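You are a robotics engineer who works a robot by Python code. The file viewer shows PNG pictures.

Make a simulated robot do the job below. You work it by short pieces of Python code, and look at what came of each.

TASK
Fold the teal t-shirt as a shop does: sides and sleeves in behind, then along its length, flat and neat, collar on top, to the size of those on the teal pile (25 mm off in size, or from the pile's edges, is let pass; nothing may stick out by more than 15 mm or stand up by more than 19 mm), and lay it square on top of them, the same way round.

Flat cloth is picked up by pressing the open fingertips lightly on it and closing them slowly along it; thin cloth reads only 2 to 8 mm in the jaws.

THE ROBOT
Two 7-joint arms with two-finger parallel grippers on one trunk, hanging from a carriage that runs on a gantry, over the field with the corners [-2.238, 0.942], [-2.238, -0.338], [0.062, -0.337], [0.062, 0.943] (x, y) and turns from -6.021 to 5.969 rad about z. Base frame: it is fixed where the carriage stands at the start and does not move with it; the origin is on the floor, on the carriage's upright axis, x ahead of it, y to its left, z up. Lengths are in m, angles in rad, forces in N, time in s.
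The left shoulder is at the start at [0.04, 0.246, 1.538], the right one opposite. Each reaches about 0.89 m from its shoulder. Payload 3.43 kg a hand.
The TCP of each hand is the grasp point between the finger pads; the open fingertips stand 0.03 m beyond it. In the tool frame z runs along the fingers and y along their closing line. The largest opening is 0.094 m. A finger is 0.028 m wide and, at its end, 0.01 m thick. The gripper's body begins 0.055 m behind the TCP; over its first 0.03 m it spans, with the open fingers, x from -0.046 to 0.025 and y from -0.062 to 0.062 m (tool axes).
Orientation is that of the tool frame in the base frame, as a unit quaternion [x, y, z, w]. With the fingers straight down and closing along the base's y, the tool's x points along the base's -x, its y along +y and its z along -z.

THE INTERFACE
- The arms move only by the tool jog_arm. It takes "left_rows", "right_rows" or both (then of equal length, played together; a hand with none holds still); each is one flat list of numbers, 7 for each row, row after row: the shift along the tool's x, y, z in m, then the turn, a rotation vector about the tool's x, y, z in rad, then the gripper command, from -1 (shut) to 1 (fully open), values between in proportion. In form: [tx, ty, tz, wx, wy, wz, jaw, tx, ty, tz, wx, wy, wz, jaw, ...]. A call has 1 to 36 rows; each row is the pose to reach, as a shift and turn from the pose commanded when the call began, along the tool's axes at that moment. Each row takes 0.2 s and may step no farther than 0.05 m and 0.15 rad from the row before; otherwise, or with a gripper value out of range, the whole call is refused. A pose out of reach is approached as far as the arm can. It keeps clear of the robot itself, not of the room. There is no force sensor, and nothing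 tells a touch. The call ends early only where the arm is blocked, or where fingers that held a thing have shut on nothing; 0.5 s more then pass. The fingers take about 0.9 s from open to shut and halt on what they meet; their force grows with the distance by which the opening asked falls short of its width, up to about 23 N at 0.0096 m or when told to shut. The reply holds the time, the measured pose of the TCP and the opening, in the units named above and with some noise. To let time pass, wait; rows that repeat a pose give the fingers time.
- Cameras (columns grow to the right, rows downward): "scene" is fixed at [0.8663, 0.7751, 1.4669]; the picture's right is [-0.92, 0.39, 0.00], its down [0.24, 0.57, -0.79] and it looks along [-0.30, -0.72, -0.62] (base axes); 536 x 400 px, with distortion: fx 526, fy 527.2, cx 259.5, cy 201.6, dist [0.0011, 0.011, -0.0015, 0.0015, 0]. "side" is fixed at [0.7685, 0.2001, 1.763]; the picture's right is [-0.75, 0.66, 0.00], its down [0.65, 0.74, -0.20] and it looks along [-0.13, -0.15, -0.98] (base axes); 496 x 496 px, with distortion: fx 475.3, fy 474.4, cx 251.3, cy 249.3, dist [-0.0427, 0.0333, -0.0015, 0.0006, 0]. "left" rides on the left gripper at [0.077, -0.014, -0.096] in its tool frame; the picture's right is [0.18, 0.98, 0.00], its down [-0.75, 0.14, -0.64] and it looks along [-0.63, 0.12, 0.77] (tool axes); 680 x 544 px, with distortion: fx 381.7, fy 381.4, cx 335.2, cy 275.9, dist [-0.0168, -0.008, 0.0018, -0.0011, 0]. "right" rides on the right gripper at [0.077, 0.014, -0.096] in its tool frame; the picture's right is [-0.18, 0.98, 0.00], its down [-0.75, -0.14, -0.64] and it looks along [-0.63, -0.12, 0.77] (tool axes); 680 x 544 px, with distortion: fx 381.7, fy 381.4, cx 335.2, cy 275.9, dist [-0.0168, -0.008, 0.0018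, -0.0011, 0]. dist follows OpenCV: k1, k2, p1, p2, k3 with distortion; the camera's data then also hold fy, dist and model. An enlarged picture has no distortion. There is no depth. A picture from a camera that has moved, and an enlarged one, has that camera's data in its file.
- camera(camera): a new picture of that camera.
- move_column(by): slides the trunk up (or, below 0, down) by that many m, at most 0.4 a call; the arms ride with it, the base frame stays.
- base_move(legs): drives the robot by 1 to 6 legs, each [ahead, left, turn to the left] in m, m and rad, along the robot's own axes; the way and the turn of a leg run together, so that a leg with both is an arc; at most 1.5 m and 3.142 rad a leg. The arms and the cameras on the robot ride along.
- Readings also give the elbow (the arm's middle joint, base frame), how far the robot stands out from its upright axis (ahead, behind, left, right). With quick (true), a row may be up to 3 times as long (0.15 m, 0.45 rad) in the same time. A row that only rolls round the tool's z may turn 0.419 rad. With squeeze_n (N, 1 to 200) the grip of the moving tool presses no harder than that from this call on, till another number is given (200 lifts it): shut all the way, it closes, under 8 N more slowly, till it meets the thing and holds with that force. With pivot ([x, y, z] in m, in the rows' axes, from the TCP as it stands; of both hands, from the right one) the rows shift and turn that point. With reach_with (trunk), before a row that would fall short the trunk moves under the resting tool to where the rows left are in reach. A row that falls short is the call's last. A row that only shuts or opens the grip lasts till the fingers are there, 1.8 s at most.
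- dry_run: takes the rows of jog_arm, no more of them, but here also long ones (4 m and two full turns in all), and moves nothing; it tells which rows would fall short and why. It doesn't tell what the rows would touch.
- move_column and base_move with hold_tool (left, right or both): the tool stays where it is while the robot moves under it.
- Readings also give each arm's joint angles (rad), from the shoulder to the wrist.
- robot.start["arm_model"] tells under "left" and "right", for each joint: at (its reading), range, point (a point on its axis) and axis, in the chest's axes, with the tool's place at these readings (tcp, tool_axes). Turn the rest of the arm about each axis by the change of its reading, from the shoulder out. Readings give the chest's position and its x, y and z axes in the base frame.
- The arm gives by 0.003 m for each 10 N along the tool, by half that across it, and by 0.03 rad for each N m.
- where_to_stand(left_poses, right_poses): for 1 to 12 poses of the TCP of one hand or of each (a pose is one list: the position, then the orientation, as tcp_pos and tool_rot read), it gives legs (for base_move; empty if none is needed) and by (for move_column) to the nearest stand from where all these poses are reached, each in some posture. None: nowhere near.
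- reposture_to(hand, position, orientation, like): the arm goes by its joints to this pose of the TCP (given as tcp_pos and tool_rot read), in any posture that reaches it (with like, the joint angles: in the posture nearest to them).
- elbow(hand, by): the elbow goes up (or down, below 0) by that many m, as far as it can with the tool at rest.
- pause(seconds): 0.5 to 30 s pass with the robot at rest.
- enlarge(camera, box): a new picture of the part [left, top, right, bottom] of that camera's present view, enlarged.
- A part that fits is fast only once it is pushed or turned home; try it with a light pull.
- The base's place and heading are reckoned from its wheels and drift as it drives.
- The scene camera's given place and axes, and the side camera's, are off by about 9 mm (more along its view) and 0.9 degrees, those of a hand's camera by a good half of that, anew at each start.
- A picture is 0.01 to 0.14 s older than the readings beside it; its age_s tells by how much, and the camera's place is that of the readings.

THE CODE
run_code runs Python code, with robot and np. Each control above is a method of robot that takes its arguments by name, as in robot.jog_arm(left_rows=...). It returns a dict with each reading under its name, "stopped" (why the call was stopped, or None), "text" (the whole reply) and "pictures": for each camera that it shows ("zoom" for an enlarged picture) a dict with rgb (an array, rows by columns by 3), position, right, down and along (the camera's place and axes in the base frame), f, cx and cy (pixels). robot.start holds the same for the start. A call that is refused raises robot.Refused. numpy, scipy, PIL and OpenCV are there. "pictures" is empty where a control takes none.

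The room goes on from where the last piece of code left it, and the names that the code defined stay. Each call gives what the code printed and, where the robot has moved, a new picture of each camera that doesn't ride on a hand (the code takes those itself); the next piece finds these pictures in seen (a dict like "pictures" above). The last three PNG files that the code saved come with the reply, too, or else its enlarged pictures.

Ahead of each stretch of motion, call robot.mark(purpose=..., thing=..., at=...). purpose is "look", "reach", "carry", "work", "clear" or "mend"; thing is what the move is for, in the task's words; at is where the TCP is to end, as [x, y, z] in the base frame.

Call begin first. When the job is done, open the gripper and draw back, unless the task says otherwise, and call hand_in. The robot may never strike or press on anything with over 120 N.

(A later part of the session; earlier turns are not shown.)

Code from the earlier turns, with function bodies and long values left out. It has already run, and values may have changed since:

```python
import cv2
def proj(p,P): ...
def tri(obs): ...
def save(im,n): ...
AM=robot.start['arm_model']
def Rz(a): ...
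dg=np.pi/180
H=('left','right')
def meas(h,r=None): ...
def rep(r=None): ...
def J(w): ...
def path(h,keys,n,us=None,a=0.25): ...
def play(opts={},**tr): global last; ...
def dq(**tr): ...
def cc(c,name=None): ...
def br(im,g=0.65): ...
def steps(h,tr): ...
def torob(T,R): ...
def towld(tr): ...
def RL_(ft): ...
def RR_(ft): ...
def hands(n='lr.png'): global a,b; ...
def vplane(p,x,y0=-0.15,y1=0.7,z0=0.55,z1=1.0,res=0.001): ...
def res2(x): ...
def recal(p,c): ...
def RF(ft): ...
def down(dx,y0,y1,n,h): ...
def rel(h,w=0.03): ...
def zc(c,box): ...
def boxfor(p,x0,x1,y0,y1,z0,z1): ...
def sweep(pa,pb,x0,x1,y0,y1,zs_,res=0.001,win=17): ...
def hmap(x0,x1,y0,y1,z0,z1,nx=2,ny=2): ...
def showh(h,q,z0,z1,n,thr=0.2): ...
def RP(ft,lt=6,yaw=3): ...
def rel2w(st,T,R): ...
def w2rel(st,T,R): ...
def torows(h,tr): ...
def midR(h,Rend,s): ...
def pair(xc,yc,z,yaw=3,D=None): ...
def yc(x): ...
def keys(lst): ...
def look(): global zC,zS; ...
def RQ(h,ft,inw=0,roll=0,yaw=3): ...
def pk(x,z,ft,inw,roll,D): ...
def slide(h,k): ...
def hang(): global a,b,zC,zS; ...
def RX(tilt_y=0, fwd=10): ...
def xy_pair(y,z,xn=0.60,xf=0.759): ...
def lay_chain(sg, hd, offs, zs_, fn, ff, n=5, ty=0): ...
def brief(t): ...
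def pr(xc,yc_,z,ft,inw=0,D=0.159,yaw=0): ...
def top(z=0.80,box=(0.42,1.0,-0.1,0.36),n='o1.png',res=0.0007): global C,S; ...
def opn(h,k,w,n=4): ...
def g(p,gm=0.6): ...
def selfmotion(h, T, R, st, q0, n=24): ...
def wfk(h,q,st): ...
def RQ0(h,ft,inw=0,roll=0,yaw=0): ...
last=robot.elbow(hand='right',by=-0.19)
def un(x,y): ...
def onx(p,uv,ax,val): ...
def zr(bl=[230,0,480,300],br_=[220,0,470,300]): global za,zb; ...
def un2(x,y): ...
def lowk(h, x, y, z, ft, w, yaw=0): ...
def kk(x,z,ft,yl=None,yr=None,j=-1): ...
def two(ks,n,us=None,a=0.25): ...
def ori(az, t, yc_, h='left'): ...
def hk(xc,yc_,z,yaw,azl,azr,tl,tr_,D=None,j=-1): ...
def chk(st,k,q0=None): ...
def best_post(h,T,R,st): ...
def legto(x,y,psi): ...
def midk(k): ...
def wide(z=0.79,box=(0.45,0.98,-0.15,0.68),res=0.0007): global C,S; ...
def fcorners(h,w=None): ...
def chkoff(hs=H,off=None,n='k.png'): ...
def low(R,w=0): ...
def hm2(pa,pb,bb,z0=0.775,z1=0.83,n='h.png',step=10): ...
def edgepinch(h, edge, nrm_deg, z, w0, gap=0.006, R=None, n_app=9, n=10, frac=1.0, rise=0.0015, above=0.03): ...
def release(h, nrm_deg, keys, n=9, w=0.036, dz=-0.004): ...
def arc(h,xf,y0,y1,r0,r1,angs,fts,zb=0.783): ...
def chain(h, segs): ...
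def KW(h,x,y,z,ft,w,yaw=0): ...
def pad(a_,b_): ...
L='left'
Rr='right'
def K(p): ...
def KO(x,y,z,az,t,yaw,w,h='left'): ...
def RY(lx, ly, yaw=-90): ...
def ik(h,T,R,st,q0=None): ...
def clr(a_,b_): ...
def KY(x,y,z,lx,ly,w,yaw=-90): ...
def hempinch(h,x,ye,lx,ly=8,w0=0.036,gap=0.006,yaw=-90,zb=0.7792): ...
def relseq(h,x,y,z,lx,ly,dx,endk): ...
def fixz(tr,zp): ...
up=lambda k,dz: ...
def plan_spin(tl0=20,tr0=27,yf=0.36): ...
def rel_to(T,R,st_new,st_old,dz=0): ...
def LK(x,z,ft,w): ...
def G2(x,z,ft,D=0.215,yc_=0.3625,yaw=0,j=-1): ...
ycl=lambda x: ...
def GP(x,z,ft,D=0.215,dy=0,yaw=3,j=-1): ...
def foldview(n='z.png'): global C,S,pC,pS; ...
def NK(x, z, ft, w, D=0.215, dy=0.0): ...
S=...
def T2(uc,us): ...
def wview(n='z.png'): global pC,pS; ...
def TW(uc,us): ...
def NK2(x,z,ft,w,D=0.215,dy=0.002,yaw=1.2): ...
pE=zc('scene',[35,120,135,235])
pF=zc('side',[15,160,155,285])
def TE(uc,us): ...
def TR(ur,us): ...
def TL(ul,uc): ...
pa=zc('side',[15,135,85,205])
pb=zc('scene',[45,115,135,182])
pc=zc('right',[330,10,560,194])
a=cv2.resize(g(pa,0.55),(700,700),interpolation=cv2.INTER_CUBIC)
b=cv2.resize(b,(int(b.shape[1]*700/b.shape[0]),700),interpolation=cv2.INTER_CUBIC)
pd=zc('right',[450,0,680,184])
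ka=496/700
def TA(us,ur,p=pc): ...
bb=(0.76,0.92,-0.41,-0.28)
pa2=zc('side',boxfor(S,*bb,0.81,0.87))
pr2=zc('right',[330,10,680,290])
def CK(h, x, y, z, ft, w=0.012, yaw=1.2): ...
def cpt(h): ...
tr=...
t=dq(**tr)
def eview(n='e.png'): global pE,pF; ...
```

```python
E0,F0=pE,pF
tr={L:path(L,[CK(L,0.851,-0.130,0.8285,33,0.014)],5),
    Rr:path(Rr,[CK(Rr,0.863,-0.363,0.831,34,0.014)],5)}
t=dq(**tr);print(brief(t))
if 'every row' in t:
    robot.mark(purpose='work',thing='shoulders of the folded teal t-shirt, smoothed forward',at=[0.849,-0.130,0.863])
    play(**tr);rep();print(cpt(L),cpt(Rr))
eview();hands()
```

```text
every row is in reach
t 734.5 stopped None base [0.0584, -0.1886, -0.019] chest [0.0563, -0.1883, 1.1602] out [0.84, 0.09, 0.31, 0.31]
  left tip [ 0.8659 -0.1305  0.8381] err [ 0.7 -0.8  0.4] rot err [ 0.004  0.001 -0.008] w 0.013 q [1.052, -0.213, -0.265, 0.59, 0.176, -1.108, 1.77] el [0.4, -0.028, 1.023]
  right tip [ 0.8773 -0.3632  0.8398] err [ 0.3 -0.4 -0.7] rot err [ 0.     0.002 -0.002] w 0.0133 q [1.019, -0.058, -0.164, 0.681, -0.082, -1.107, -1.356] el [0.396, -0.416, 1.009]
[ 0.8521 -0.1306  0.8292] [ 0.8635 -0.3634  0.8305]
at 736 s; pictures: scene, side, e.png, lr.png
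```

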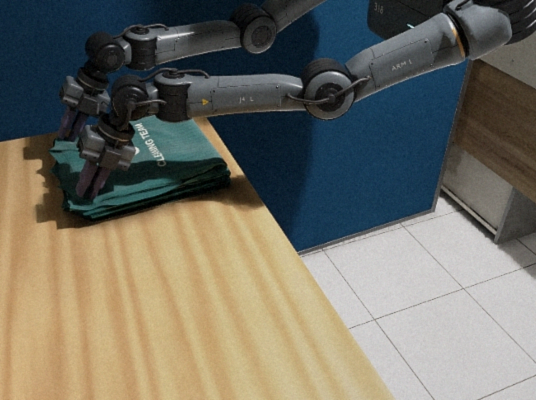

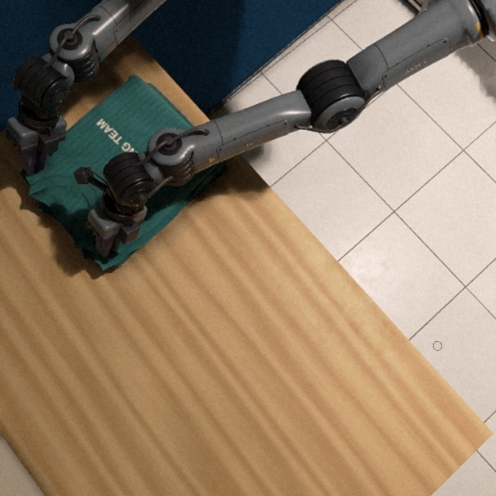

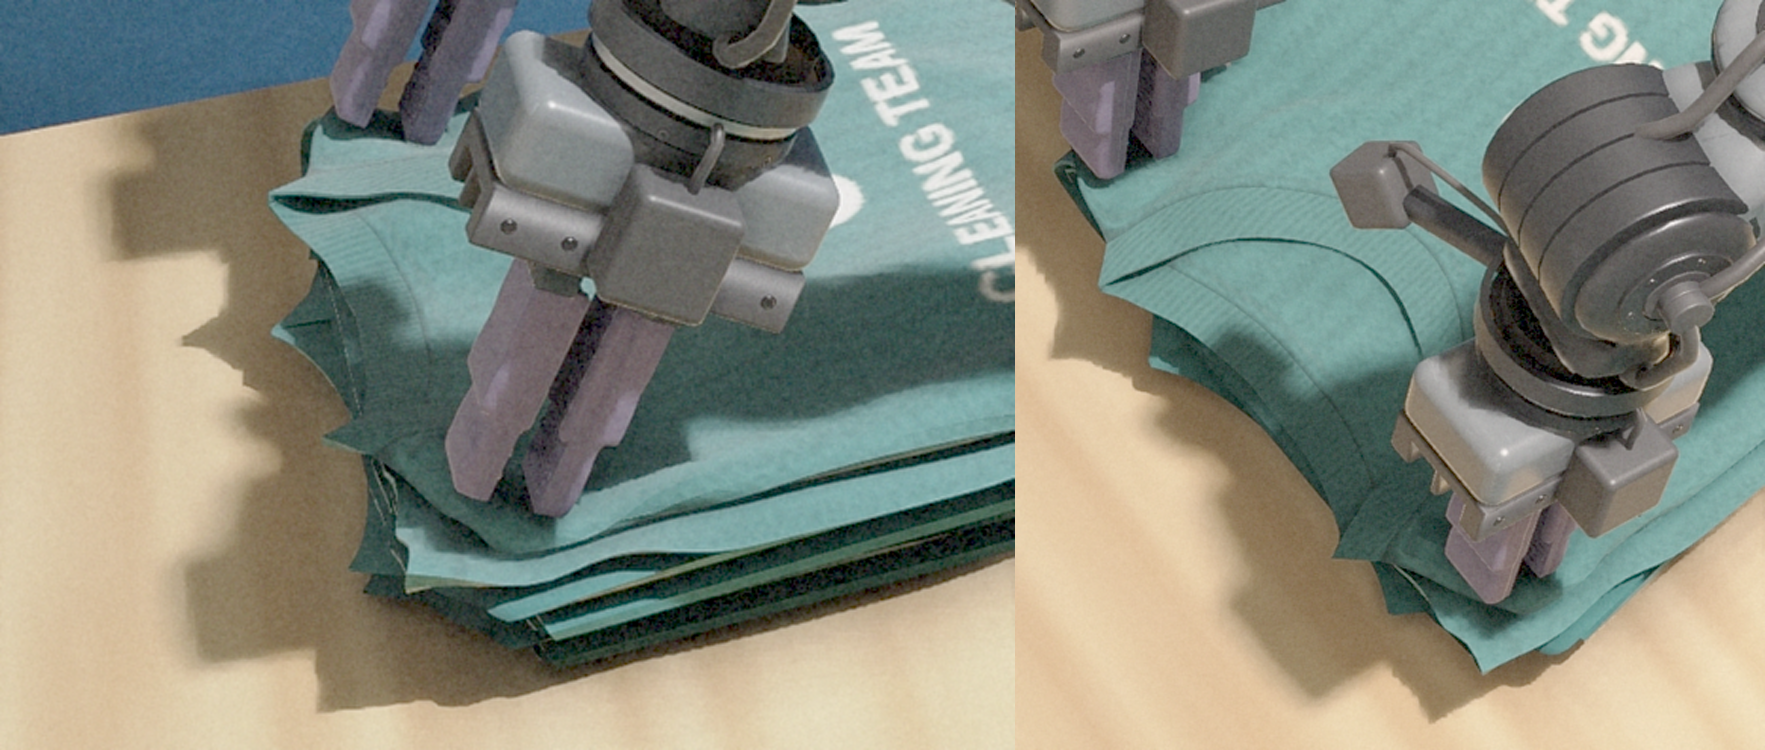

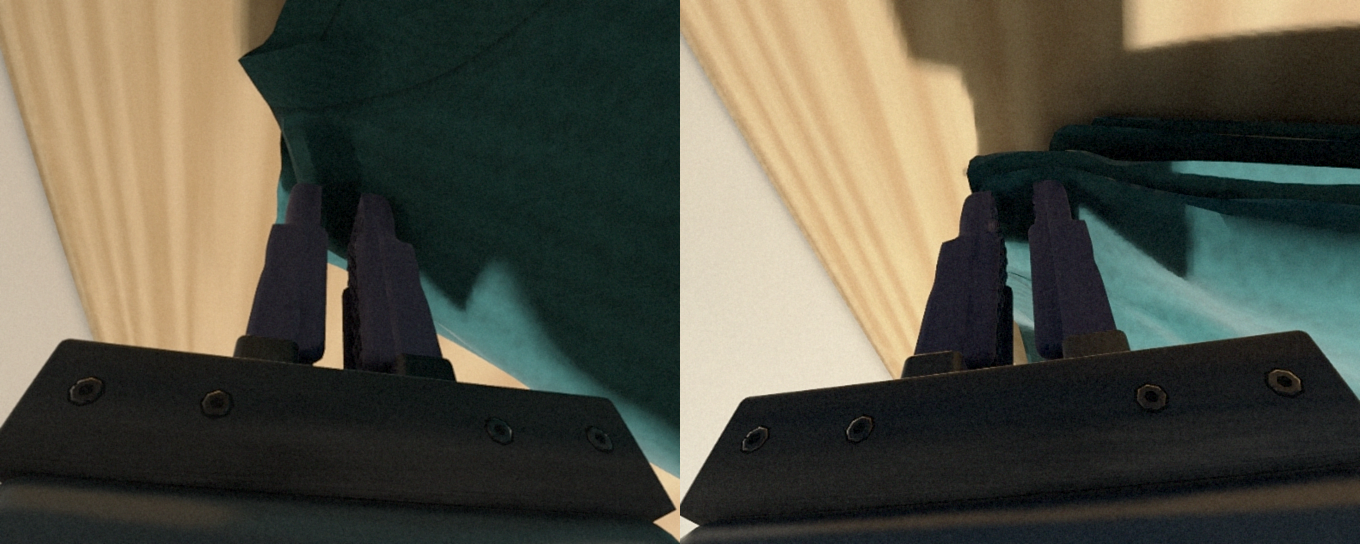

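```python
tr={Rr:path(Rr,[CK(Rr,0.872,-0.374,0.829,35,0.014),CK(Rr,0.880,-0.386,0.827,36,0.014),CK(Rr,0.882,-0.392,0.845,36,0.014),CK(Rr,0.872,-0.392,0.895,35,0.014)],12,[0.27,0.55,0.72,1])}
t=dq(**tr);print(brief(t))
if 'every row' in t:
    robot.mark(purpose='work',thing='right shoulder corner of the folded teal t-shirt, smoothed flat',at=[0.877,-0.386,0.861])
    play(**tr);rep();print(cpt(L),cpt(Rr))
eview();hands()
```

```text
every row is in reach
t 741.2 stopped None base [0.0584, -0.1886, -0.019] chest [0.0564, -0.1884, 1.1602] out [0.85, 0.09, 0.31, 0.3]
  left tip [ 0.8657 -0.1306  0.8377] err [ 0.5 -0.9 -0. ] rot err [ 0.004  0.001 -0.008] w 0.013 q [1.051, -0.213, -0.265, 0.593, 0.176, -1.108, 1.77] el [0.4, -0.028, 1.023]
  right tip [ 0.8857 -0.3925  0.9038] err [-0.4 -0.8 -1. ] rot err [-0.001 -0.007  0.001] w 0.0133 q [1.063, -0.017, -0.113, 0.768, -0.157, -1.206, -1.347] el [0.403, -0.431, 1.023]
[ 0.8519 -0.1307  0.8288] [ 0.8721 -0.3929  0.8942]
at 741 s; pictures: scene, side, e.png, lr.png
```

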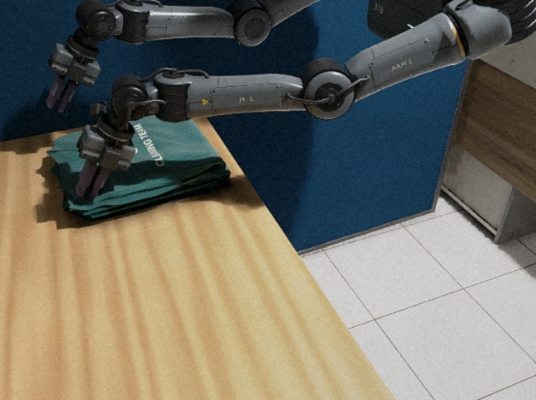

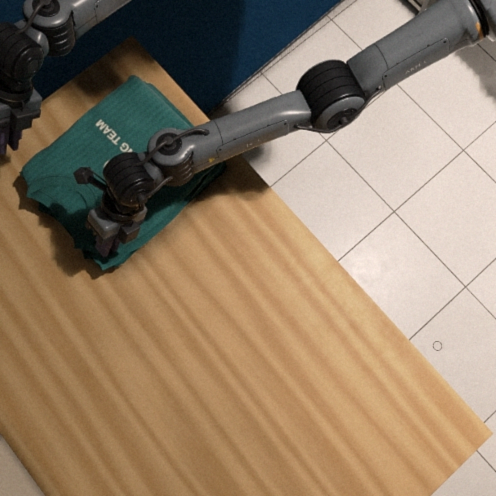

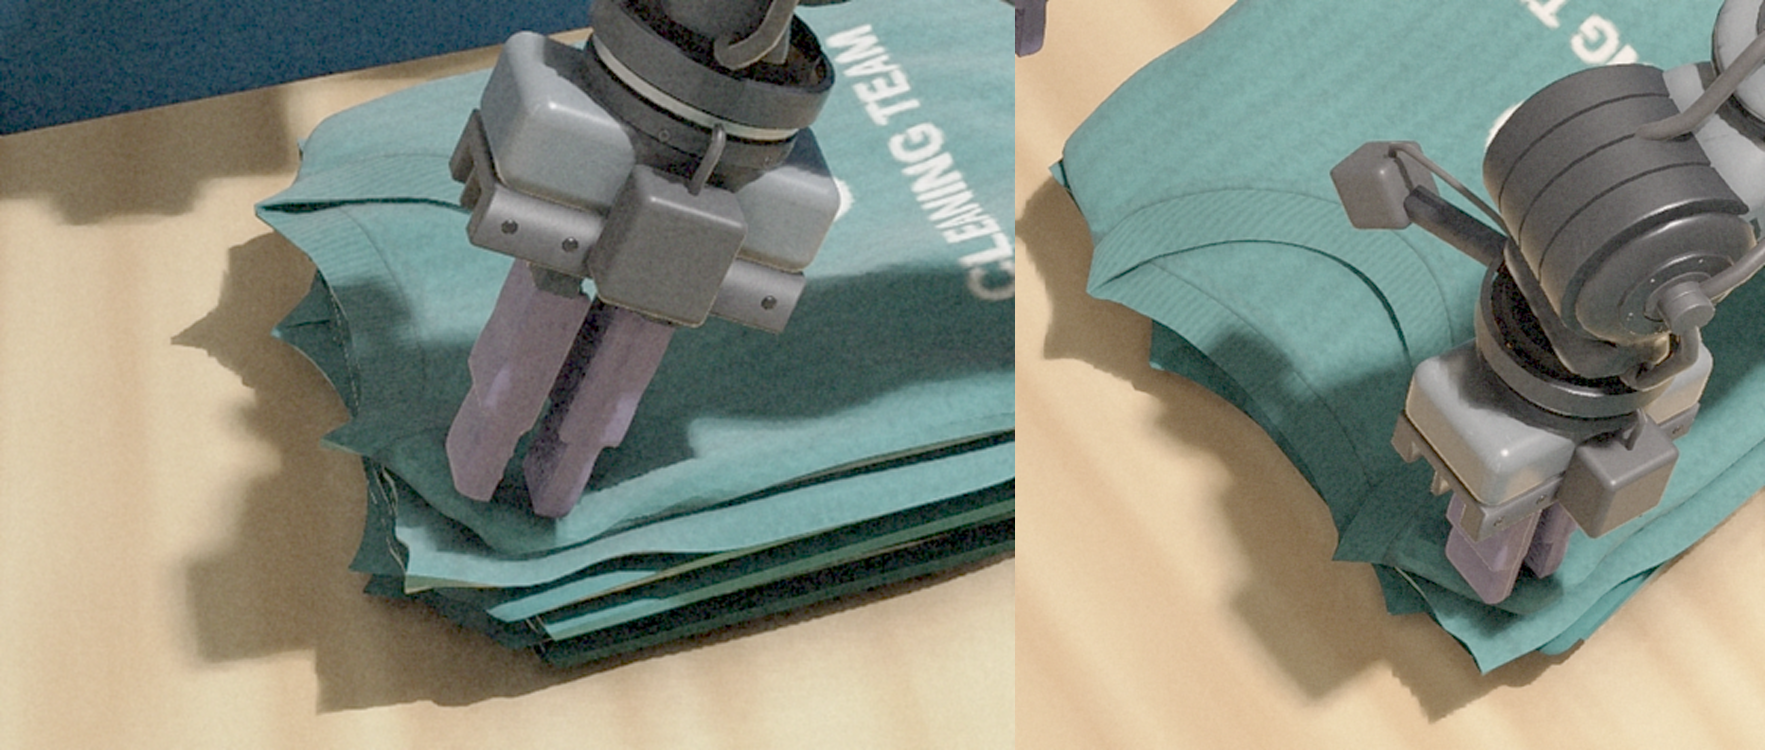

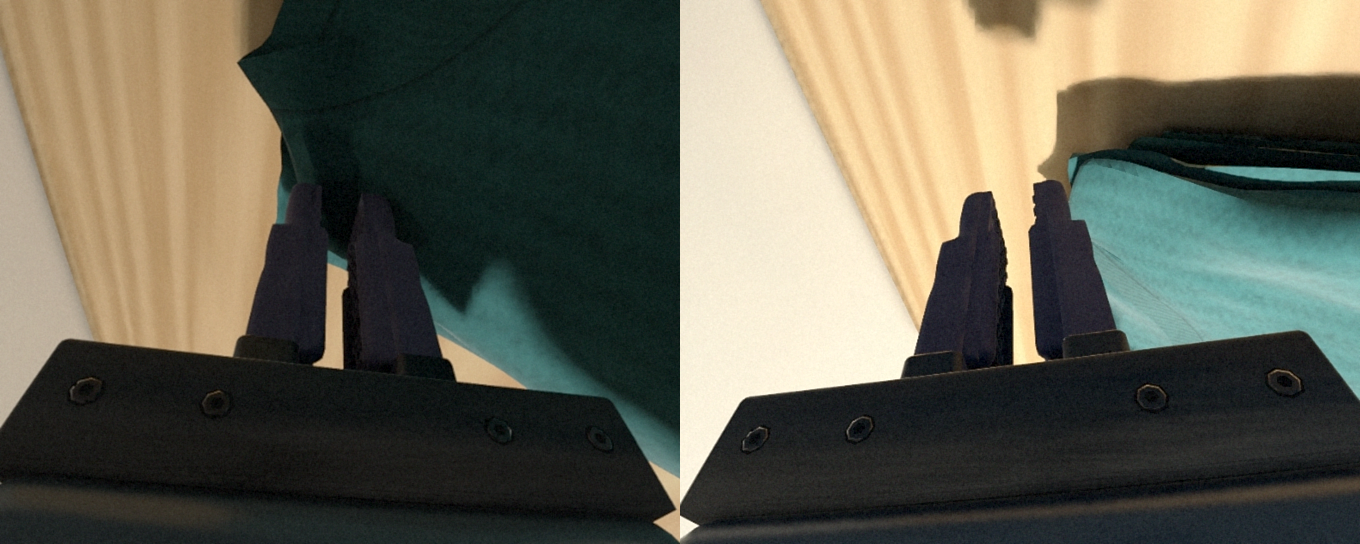

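```python
print(pE['rgb'].shape,pF['rgb'].shape)
kE=pE['rgb'].shape[0]/750;kF=pF['rgb'].shape[0]/750
print('R collar',TE((255,207),(1087,290)))
print('R hem',TE((299,143),(1050,168)))
print('R shoulder',TE((310,133),(1066,145)))
print('L collar',TE((322,443),(1333,560)))
pc=zc('right',[370,100,680,348]);pa=zc('side',[12,110,122,220])
a=cv2.resize(g(pa,0.55),(750,750),interpolation=cv2.INTER_CUBIC);b=g(pc,0.45);print(b.shape);b=cv2.resize(b,(int(b.shape[1]*750/b.shape[0]),750),interpolation=cv2.INTER_CUBIC)
save(np.hstack([a,b]),'a.png')
bb=(0.78,0.92,-0.40,-0.27)
h,q=hm2(pa,pc,bb,0.815,0.875)
```

```text
(396, 536, 3) (496, 496, 3)
R collar (array([ 0.9245, -0.3278,  0.8321]), array([0.0004, 0.0004]))
R hem (array([ 0.9076, -0.3864,  0.8207]), array([0.0006, 0.0006]))
R shoulder (array([ 0.9001, -0.3908,  0.8208]), array([0.0026, 0.0026]))
L collar (array([ 0.916 , -0.1752,  0.8334]), array([0.0001, 0.0001]))
(545, 680, 3)
   y: -275 -285 -295 -305 -315 -325 -335 -345 -355 -365 -375 -385 -395
0.917   56  nan   57   57  nan  nan  nan   47   36   36  nan   53   53
0.911   95  nan  nan   57  nan   84   84   48   50   38  nan   55   58
0.905   95  nan  nan  nan  nan   86   86   88   52   41  nan  nan   70
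0.899   41   41  nan  nan  nan   86   88   90   41   41   51   51   81
0.893   43   41   51   50   49   87   90   91   41   42   51   51   88
0.887   44   42   51   50   49  nan  nan  nan   43   42   51   51   96
0.881   45   50  nan   49   49  nan  nan   65   64   64   52   51   51
0.875   45   50  nan   49   49  nan   48   65   65   64   64   51   49
0.869   45  nan   49   49   49   66   66   66   65   64   75   50   48
0.863   45  nan   49   49   66   66   66   66   65   65   76   49   48
0.857  nan   57  nan   49   66   66   67   67   66   65   77   49   48
0.851  nan   57  nan  nan   66   66   67   67   67   66   78   45   48
0.845  nan  nan  nan  nan   66   67   67   67   67   67   78   46   47
0.839  nan  nan  nan   64   65   66   67   67   68   68   78   46   45
0.833  nan  nan  nan   64   65   50   67   67   68   36   46   46   45
0.827  nan  nan  nan   64   64   49   66   67   76   93   46   57   45
0.821  nan   70   70   50   63   62   78   75   75   92   57   57   45
0.815  nan   70   70   50   62   62   78   63   73   92   81   57   45
0.809  nan  nan   69   50   51   61   69   63   73   92   82   57   46
0.803   49  nan  nan   51   51   61   42   62   73   91   82   57   46
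0.797  nan  nan  nan  nan   51   60   42   52   62   91   82   56   46
0.791  nan  nan  nan  nan   63   60   41   51   62   63   82   56   46
0.785  nan  nan  nan   63   62   70   40   51   62   63  nan  nan  nan
at 741 s; pictures: a.png
```

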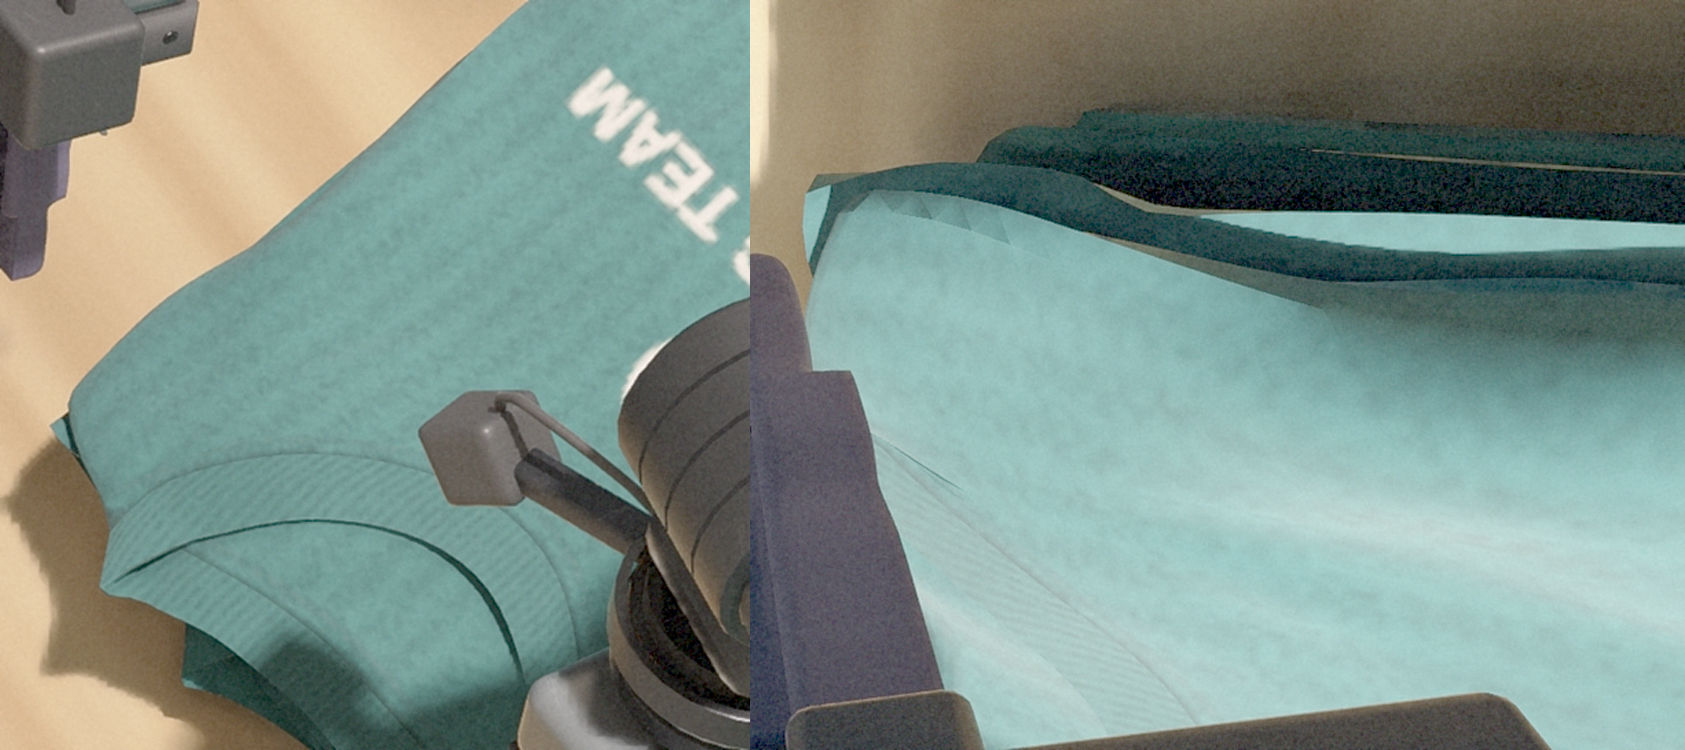

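```python
print(robot.start['arm_model']['left']['range'] if 'range' in robot.start['arm_model']['left'] else AM[L]['range'])
for lam,phi in ((62,50),(62,55),(65,55),(60,60),(65,60)):
    ks=[CK(L,0.848,-0.124,0.862,36,0.02),lowk(L,0.822,-0.088,0.868,lam-8,0.035,-phi*0.7),lowk(L,0.812,-0.078,0.842,lam,0.035,-phi),lowk(L,0.842,-0.124,0.828,lam,0.035,-phi),lowk(L,0.864,-0.112,0.836,lam,0.008,-phi)]
    tr={L:path(L,ks,30,[0.12,0.4,0.6,0.8,1])}
    t=dq(**tr);print(lam,phi,brief(t))
    st=(0.0584,-0.1886,-0.019,1.16)
    q,m,sp=ik(L,ks[-1][0],ks[-1][1],st,last['left_joint angles']);print('   ',q.round(2),round(m,2),[s[0].round(3) for s in (sp[0],sp[6],sp[7],sp[-1])])
```

```text
[[-1.15192, 2.96706], [-0.40143, 2.56563], [-2.56563, 2.56563], [0.03491, 2.51327], [-1.46608, 1.46608], [-2.00713, 2.00713], [-3.00197, 3.00197]]
62 50 every row is in reach
    [ 1.15  0.28 -1.01  0.59 -0.67  0.23  2.29] 0.55 [array([0.415, 0.118, 1.039]), array([0.692, 0.075, 0.99 ]), array([0.74 , 0.035, 0.943]), array([ 0.735, -0.078,  0.899])]
62 55 every row is in reach
    [ 1.06 -0.09  0.79  0.39 -0.63 -0.95  0.72] 0.31 [array([0.41 , 0.042, 1.015]), array([0.68 , 0.067, 0.927]), array([0.754, 0.046, 0.943]), array([ 0.738, -0.067,  0.899])]
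65 55 every row is in reach
    [ 1.06 -0.1   0.88  0.38 -0.62 -0.95  0.65] 0.3 [array([0.409, 0.042, 1.011]), array([0.676, 0.068, 0.917]), array([0.751, 0.05 , 0.933]), array([ 0.736, -0.064,  0.893])]
60 60 every row is in reach
    [ 1.16 -0.13  1.05  0.34 -0.2  -1.12  0.19] 0.27 [array([0.42 , 0.033, 1.038]), array([0.692, 0.048, 0.955]), array([0.77 , 0.051, 0.949]), array([ 0.744, -0.058,  0.902])]
65 60 every row is in reach
    [ 1.16 -0.14  1.21  0.34 -0.13 -1.13  0.02] 0.26 [array([0.419, 0.034, 1.036]), array([0.688, 0.051, 0.945]), array([0.765, 0.059, 0.933]), array([ 0.741, -0.053,  0.893])]
at 741 s; pictures: scene, side
```

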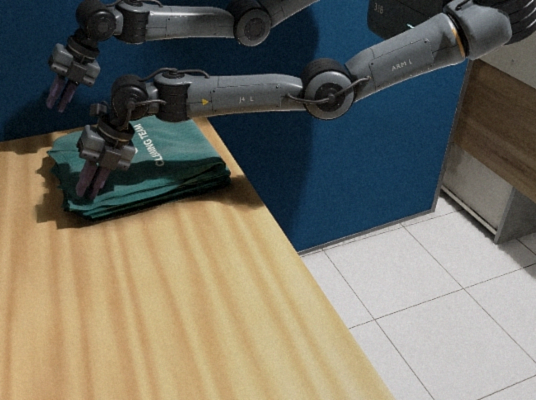

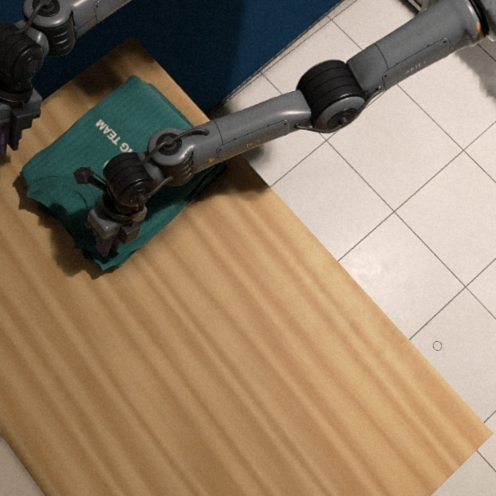

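```python
p1=zc('scene',[62,165,162,239]);p2=zc('side',[90,185,180,275])
a=g(p1,0.5);b=g(p2,0.5)
a=cv2.resize(a,None,fx=2,fy=2,interpolation=cv2.INTER_CUBIC);b=cv2.resize(b,(a.shape[0],a.shape[0]),interpolation=cv2.INTER_CUBIC)
print(a.shape,b.shape)
save(np.hstack([a,b]),'a.png')
foldview('f.png')
```

```text
(792, 1072, 3) (792, 792, 3)
at 741 s; pictures: a.png, f.png
```

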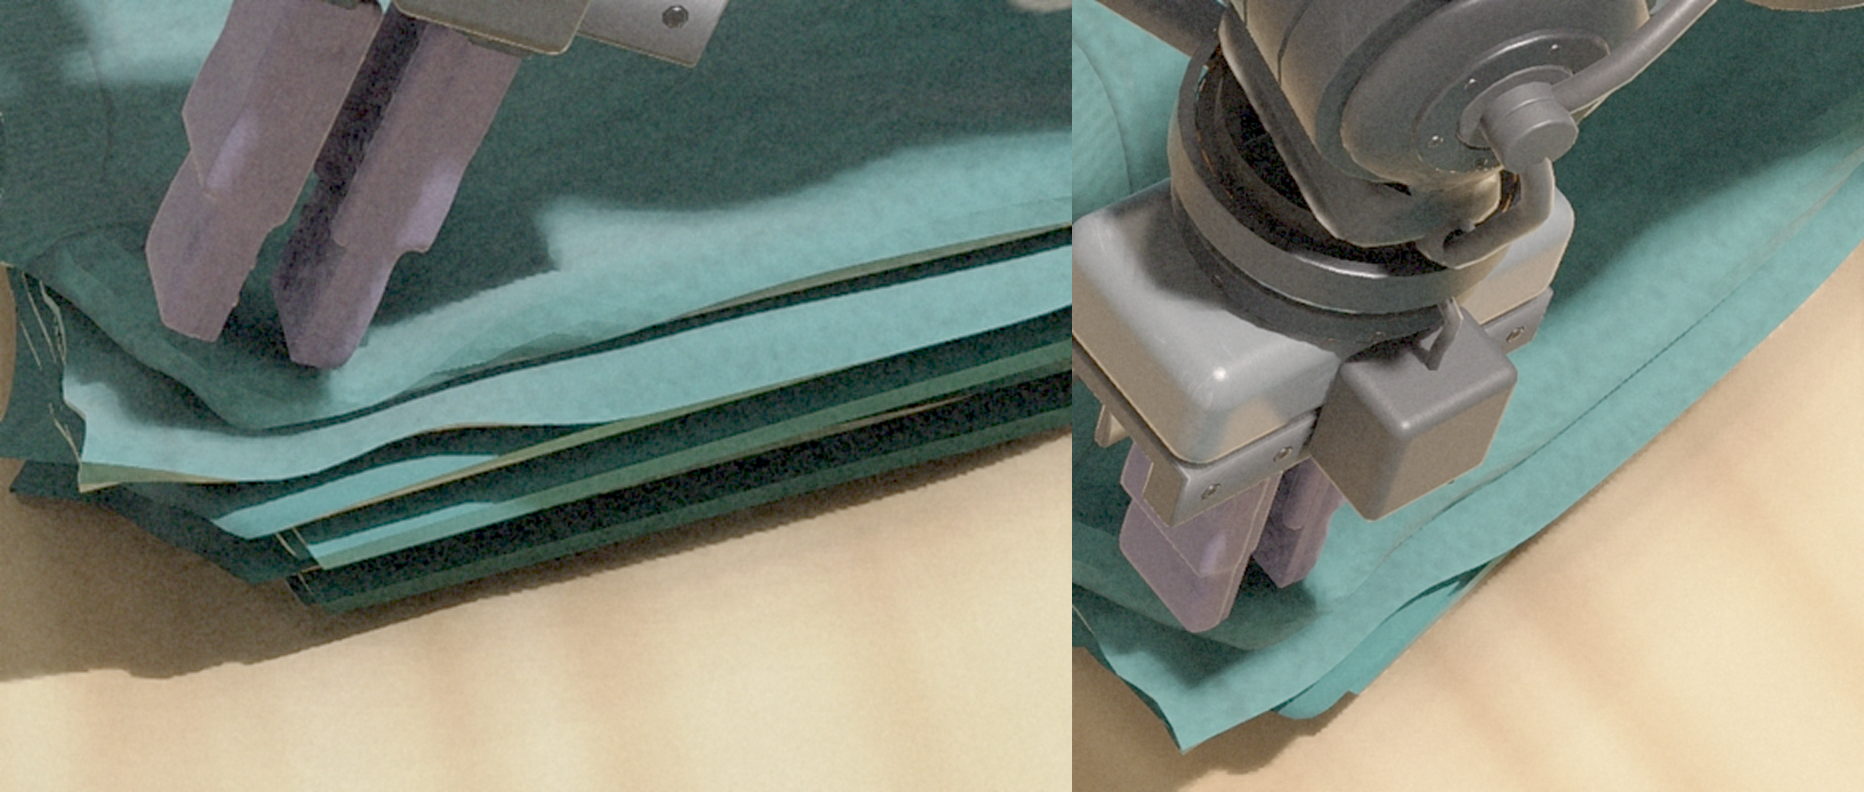

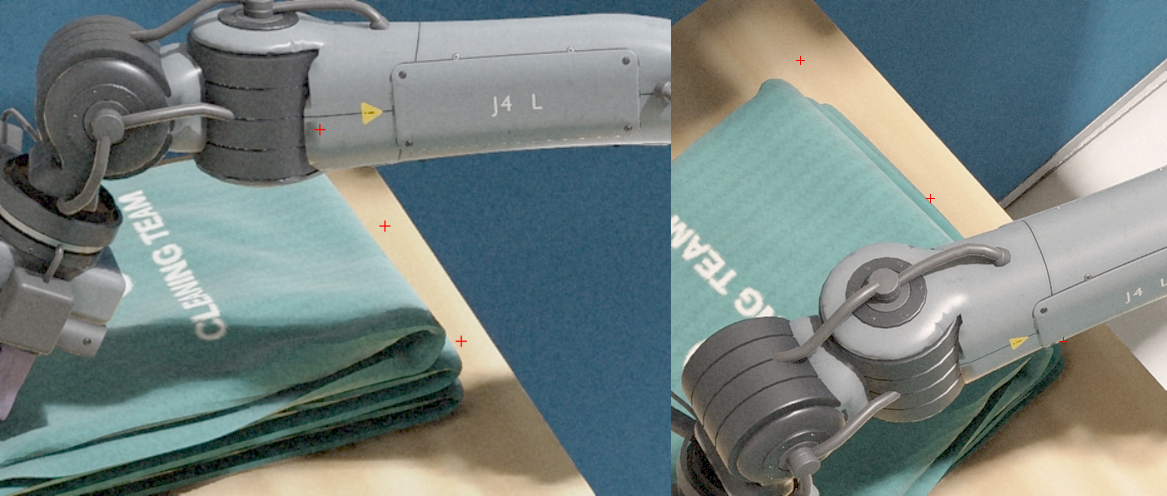

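```python
def curve3(pa,ua,pb,ub):
    ub=np.array(ub,float);s=np.r_[0,np.cumsum(np.linalg.norm(np.diff(ub,axis=0),axis=1))];ss=np.linspace(0,s[-1],200)
    U=np.c_[np.interp(ss,s,ub[:,0]),np.interp(ss,s,ub[:,1])];out=[]
    for u in ua:
        r=[tri([(pa,np.array(u,float)),(pb,v)]) for v in U];i=int(np.argmin([e[0] for X,e in r]));out.append(np.r_[r[i][0],r[i][1][0]])
    return np.array(out)
sc=lambda l:np.array(l)/2;sd=lambda l:(np.array(l)-[1072,0])*496/792
vv=lambda X:X[:,1]-ycl(X[:,0])
A=curve3(p1,sc([(262,429),(330,420),(420,390),(520,356),(620,330),(700,308),(850,270),(1070,225)]),p2,sd([(1240,645),(1270,648),(1310,632),(1400,550),(1470,495),(1550,440),(1620,385),(1700,318),(1790,235),(1860,165)]))
B=curve3(p1,sc([(80,488),(200,480),(290,479),(360,452),(440,427),(520,423),(600,424),(700,405),(850,362),(1070,305)]),p2,sd([(1185,752),(1270,715),(1330,675),(1390,615),(1450,578),(1520,545),(1600,470),(1700,388),(1790,312),(1860,235)]))
print(np.c_[A,vv(A)].round(4));print(np.c_[B,vv(B)].round(4))
```

```text
[[ 8.678e-01 -1.100e-01  8.228e-01  2.000e-04  1.293e-01]
 [ 8.561e-01 -1.082e-01  8.228e-01  1.000e-04  1.317e-01]
 [ 8.391e-01 -1.088e-01  8.245e-01  2.000e-04  1.321e-01]
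 [ 8.206e-01 -1.078e-01  8.278e-01  0.000e+00  1.342e-01]
 [ 8.023e-01 -1.061e-01  8.298e-01  2.000e-04  1.369e-01]
 [ 7.871e-01 -1.045e-01  8.318e-01  1.000e-04  1.394e-01]
 [ 7.588e-01 -1.041e-01  8.332e-01  1.000e-04  1.414e-01]
 [ 7.162e-01 -1.076e-01  8.297e-01  0.000e+00  1.404e-01]]
[[ 9.005e-01 -1.045e-01  8.228e-01  5.000e-04  1.329e-01]
 [ 8.805e-01 -9.860e-02  8.230e-01  0.000e+00  1.399e-01]
 [ 8.654e-01 -9.820e-02  8.190e-01  1.000e-04  1.411e-01]
 [ 8.525e-01 -9.870e-02  8.211e-01  2.000e-04  1.414e-01]
 [ 8.378e-01 -9.800e-02  8.232e-01  2.000e-04  1.430e-01]
 [ 8.237e-01 -9.590e-02  8.215e-01  1.000e-04  1.459e-01]
 [ 8.097e-01 -9.400e-02  8.186e-01  1.000e-04  1.486e-01]
 [ 7.910e-01 -9.620e-02  8.160e-01  1.000e-04  1.475e-01]
 [ 7.628e-01 -9.590e-02  8.183e-01  1.000e-04  1.494e-01]
 [ 7.198e-01 -9.810e-02  8.182e-01  0.000e+00  1.497e-01]]
at 741 s; pictures: none, as the robot has not moved
```

```python
lam,phi=66,62
ks=[CK(L,0.849,-0.127,0.856,35,0.018),lowk(L,0.828,-0.100,0.872,50,0.035,-28),lowk(L,0.803,-0.082,0.858,62,0.035,-54),lowk(L,0.795,-0.085,0.843,lam,0.035,-phi)]
tr={L:path(L,ks,15,[0.15,0.5,0.82,1])}
t=dq(**tr);print(brief(t),steps(L,tr[L]))
full={L:chain(L,[tr[L],([lowk(L,0.806,-0.1205,0.831,lam,0.035,-phi),lowk(L,0.832,-0.110,0.836,lam,0.008,-phi)],6)])}
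t2=dq(**full);print(brief(t2))
if 'every row' in t and 'every row' in t2:
    robot.mark(purpose='reach',thing='left edge of the top half of the folded teal t-shirt',at=[0.786,-0.067,0.871])
    play(**tr);rep()
pL=cc('left');p1=zc('scene',[62,150,182,239])
a=g(p1,0.5);save(np.hstack([g(pL,0.55),cv2.resize(a,(int(a.shape[1]*544/a.shape[0]),544),interpolation=cv2.INTER_CUBIC)]),'a.png')
```

```text
every row is in reach (np.float64(0.0126), 0.138)
every row is in reach
t 744.7 stopped None base [0.0584, -0.1886, -0.019] chest [0.0563, -0.1884, 1.16] out [0.85, 0.09, 0.4, 0.3]
  left tip [ 0.799  -0.0915  0.8585] err [ 0.7 -0.2 -0.5] rot err [ 0.002 -0.001 -0.002] w 0.036 q [0.937, -0.047, 0.73, 0.618, -1.225, -0.972, 1.204] el [0.388, 0.057, 0.978]
  right tip [ 0.8859 -0.3924  0.9036] err [-0.2 -0.7 -1.2] rot err [-0.001 -0.007  0.001] w 0.0133 q [1.065, -0.017, -0.113, 0.764, -0.155, -1.203, -1.349] el [0.403, -0.431, 1.023]
at 745 s; pictures: scene, side, a.png
```

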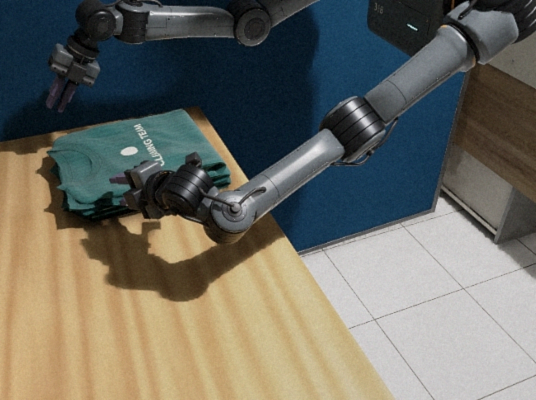

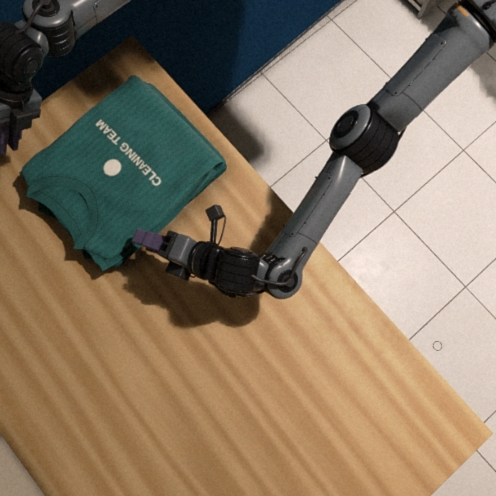

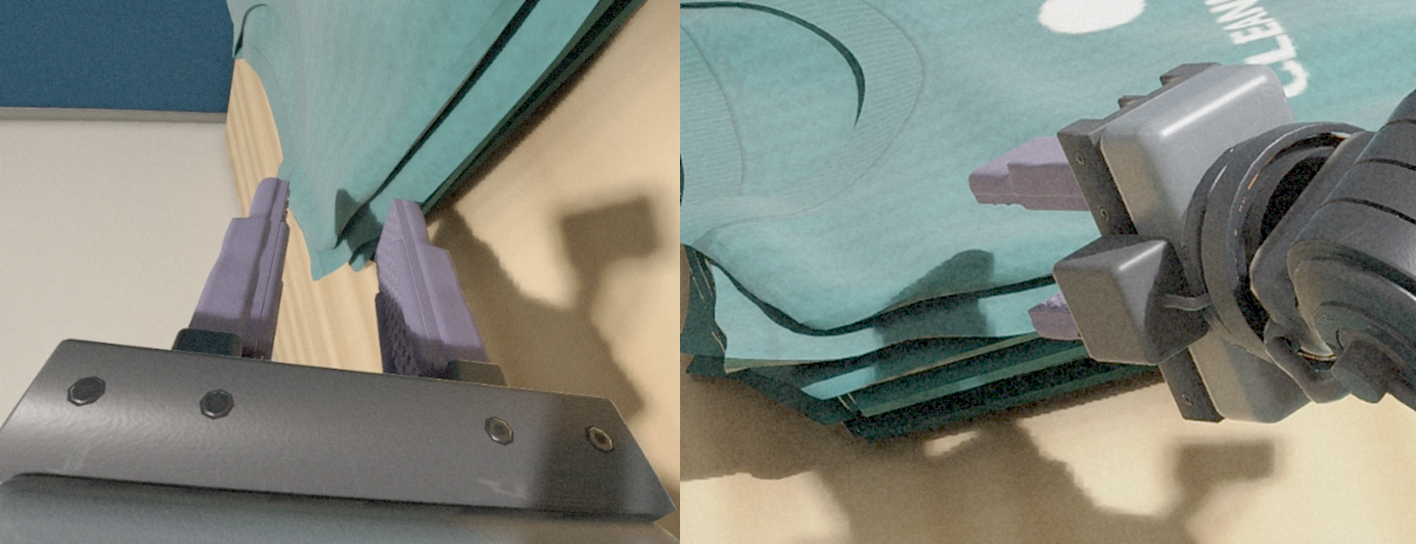

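```python
pW=zc('side',[10,60,240,290]);a=cv2.resize(g(pW,0.55),(900,900),interpolation=cv2.INTER_CUBIC)
ph=zc('left',[280,80,530,280]);b=g(ph,0.55);print(b.shape)
# planned edge points drawn into the hand picture
b=b.copy()
for X,c in ((A[:,:3],(255,0,0)),(B[:,:3],(255,255,0))):
    for uv in proj(ph,X): cv2.drawMarker(b,tuple(uv.round().astype(int)),c,cv2.MARKER_CROSS,7,1)
b=cv2.resize(b,(int(b.shape[1]*900/b.shape[0]),900),interpolation=cv2.INTER_CUBIC)
save(np.hstack([a,b]),'a.png')
```

```text
(545, 680, 3)
at 745 s; pictures: none, as the robot has not moved
```

View /tmp/a.png

```text
The path /tmp/a.png does not exist. Please provide a valid path.
```

```python
save(a,'w1.png');save(b,'w2.png')
```

```text
at 745 s; pictures: w1.png, w2.png
```

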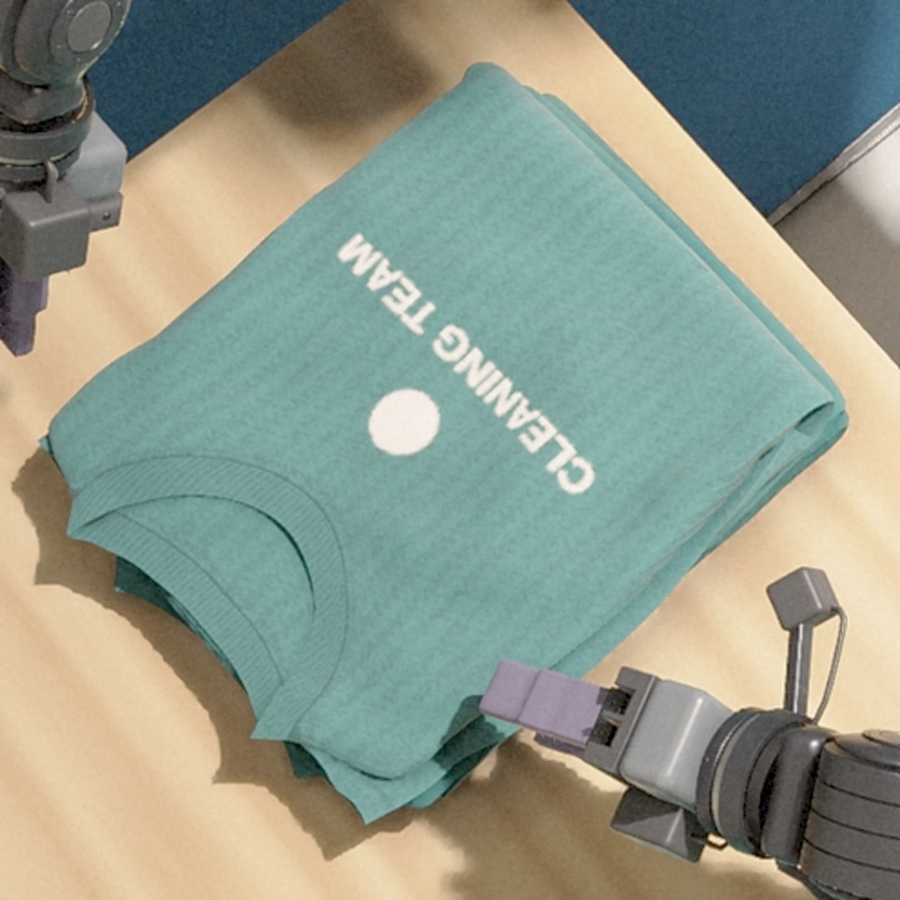

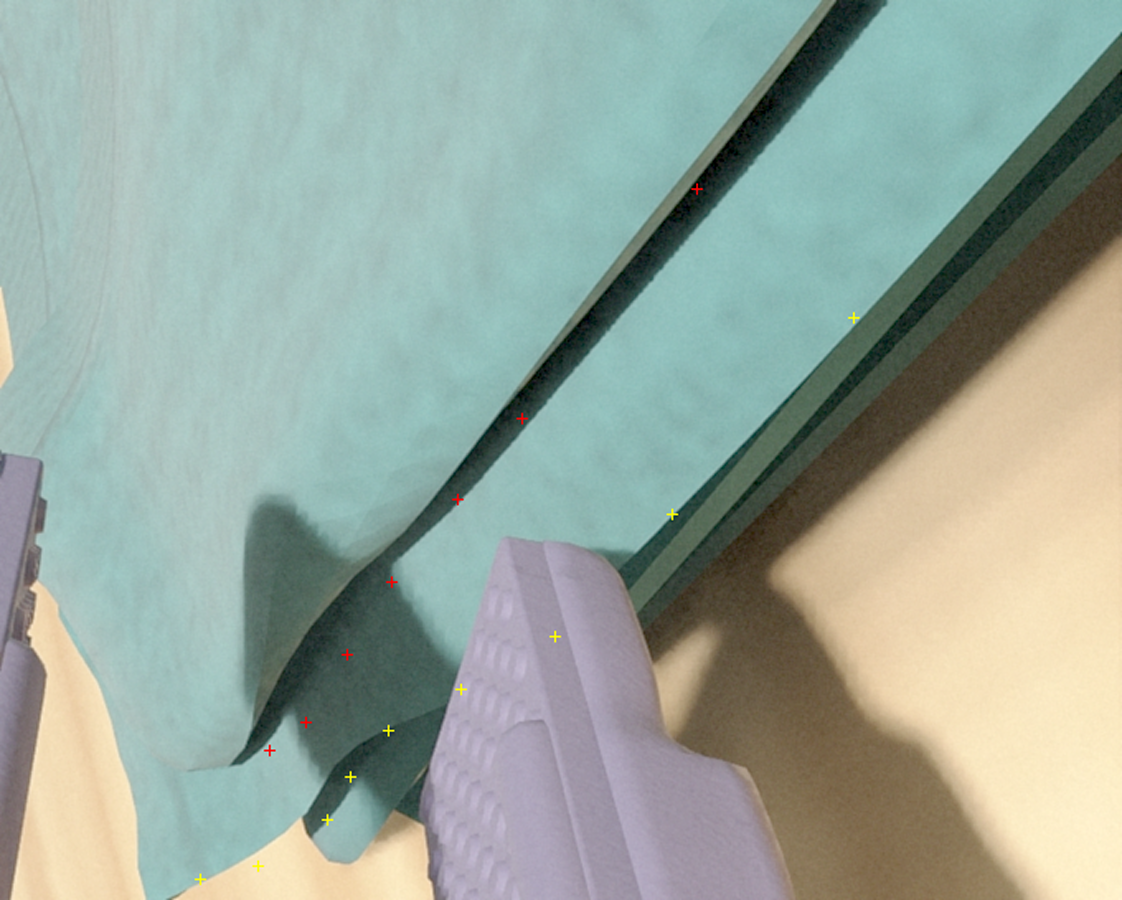

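```python
ks=[lowk(L,0.796,-0.092,0.831,lam,0.033,-phi),lowk(L,0.802,-0.107,0.8295,lam,0.030,-phi),lowk(L,0.808,-0.122,0.8315,lam,0.030,-phi)]
tr={L:path(L,ks,9)}
t=dq(**tr);print(brief(t))
def lview(n):
    global pL,p1,pW
    pL=zc('left',[200,40,560,328]);p1=zc('scene',[45,140,175,236])
    a=g(p1,0.5);save(np.hstack([g(pL,0.55),cv2.resize(a,(int(a.shape[1]*545/a.shape[0]),545),interpolation=cv2.INTER_CUBIC)]),n)
    pW=zc('side',[10,60,240,290]);save(cv2.resize(g(pW,0.55),(900,900),interpolation=cv2.INTER_CUBIC),'W'+n)
if 'every row' in t:
    robot.mark(purpose='reach',thing='left edge of the top half of the folded teal t-shirt',at=[0.798,-0.103,0.857])
    play(**tr);rep()
lview('l1.png')
```

```text
every row is in reach
t 746.9 stopped None base [0.0584, -0.1887, -0.019] chest [0.0563, -0.1882, 1.1599] out [0.85, 0.09, 0.36, 0.3]
  left tip [ 0.8109 -0.1278  0.8445] err [ 0.1 -0.4 -0.6] rot err [ 0.004  0.    -0.004] w 0.0299 q [0.953, -0.086, 0.705, 0.541, -1.061, -0.937, 1.061] el [0.391, 0.043, 0.983]
  right tip [ 0.886  -0.3922  0.9036] err [-0.1 -0.5 -1.2] rot err [-0.001 -0.007  0.001] w 0.0133 q [1.066, -0.017, -0.113, 0.764, -0.155, -1.204, -1.349] el [0.403, -0.431, 1.023]
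at 747 s; pictures: scene, side, l1.png, Wl1.png
```

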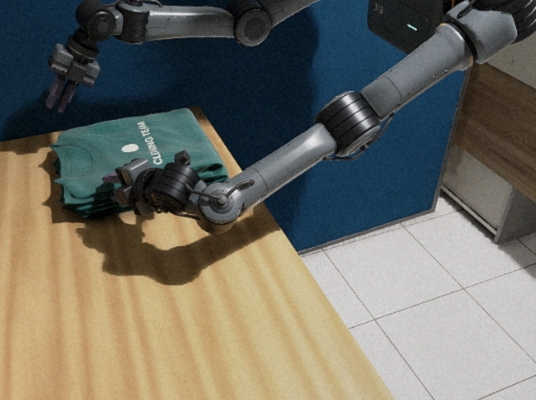

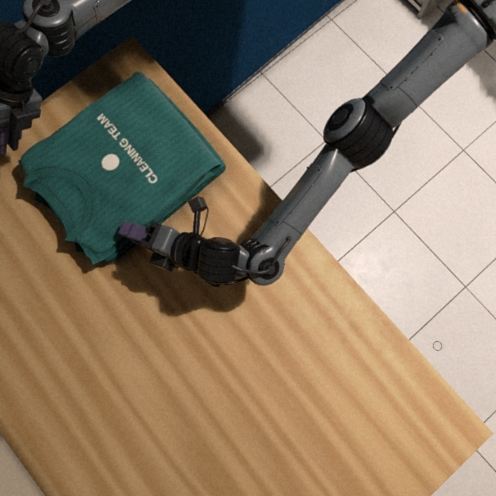

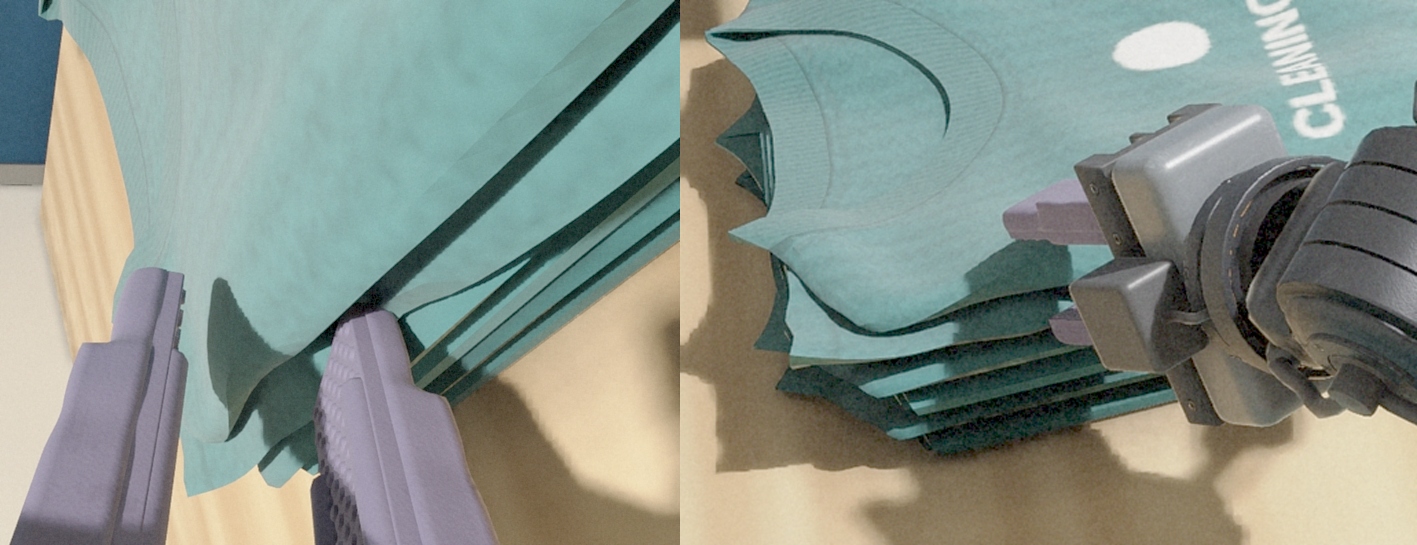

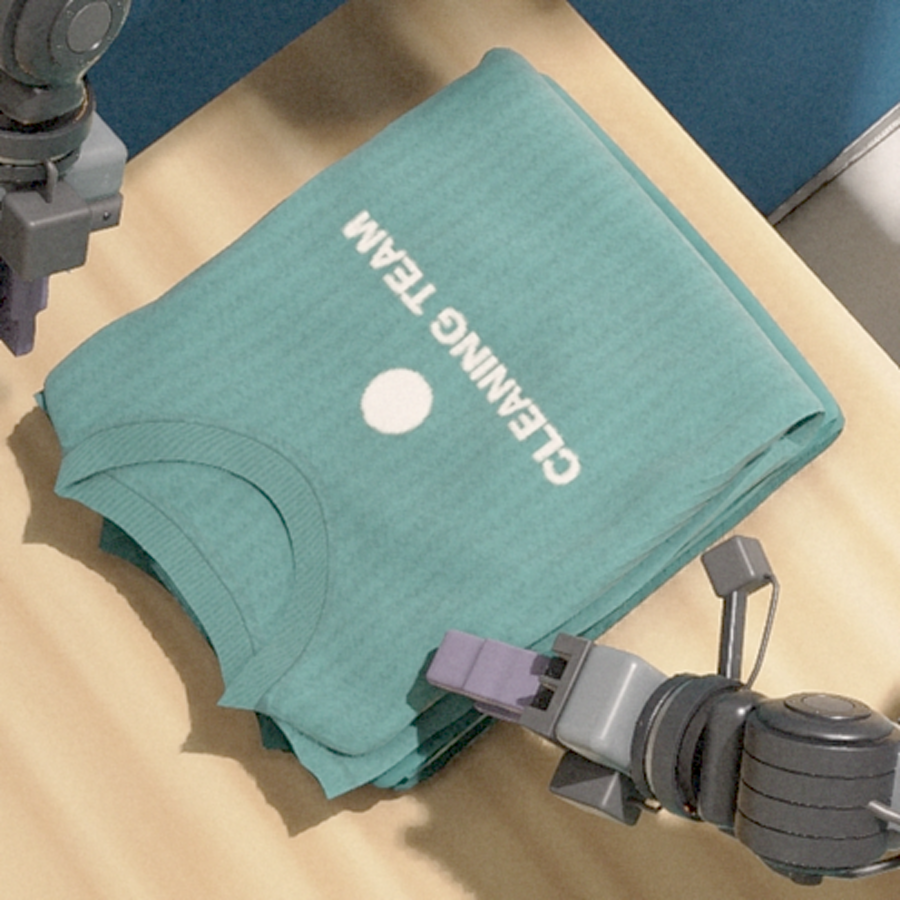

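```python
wview('z2.png');eview('e3.png');hands()
```

```text
at 747 s; pictures: z2.png, e3.png, lr.png
```

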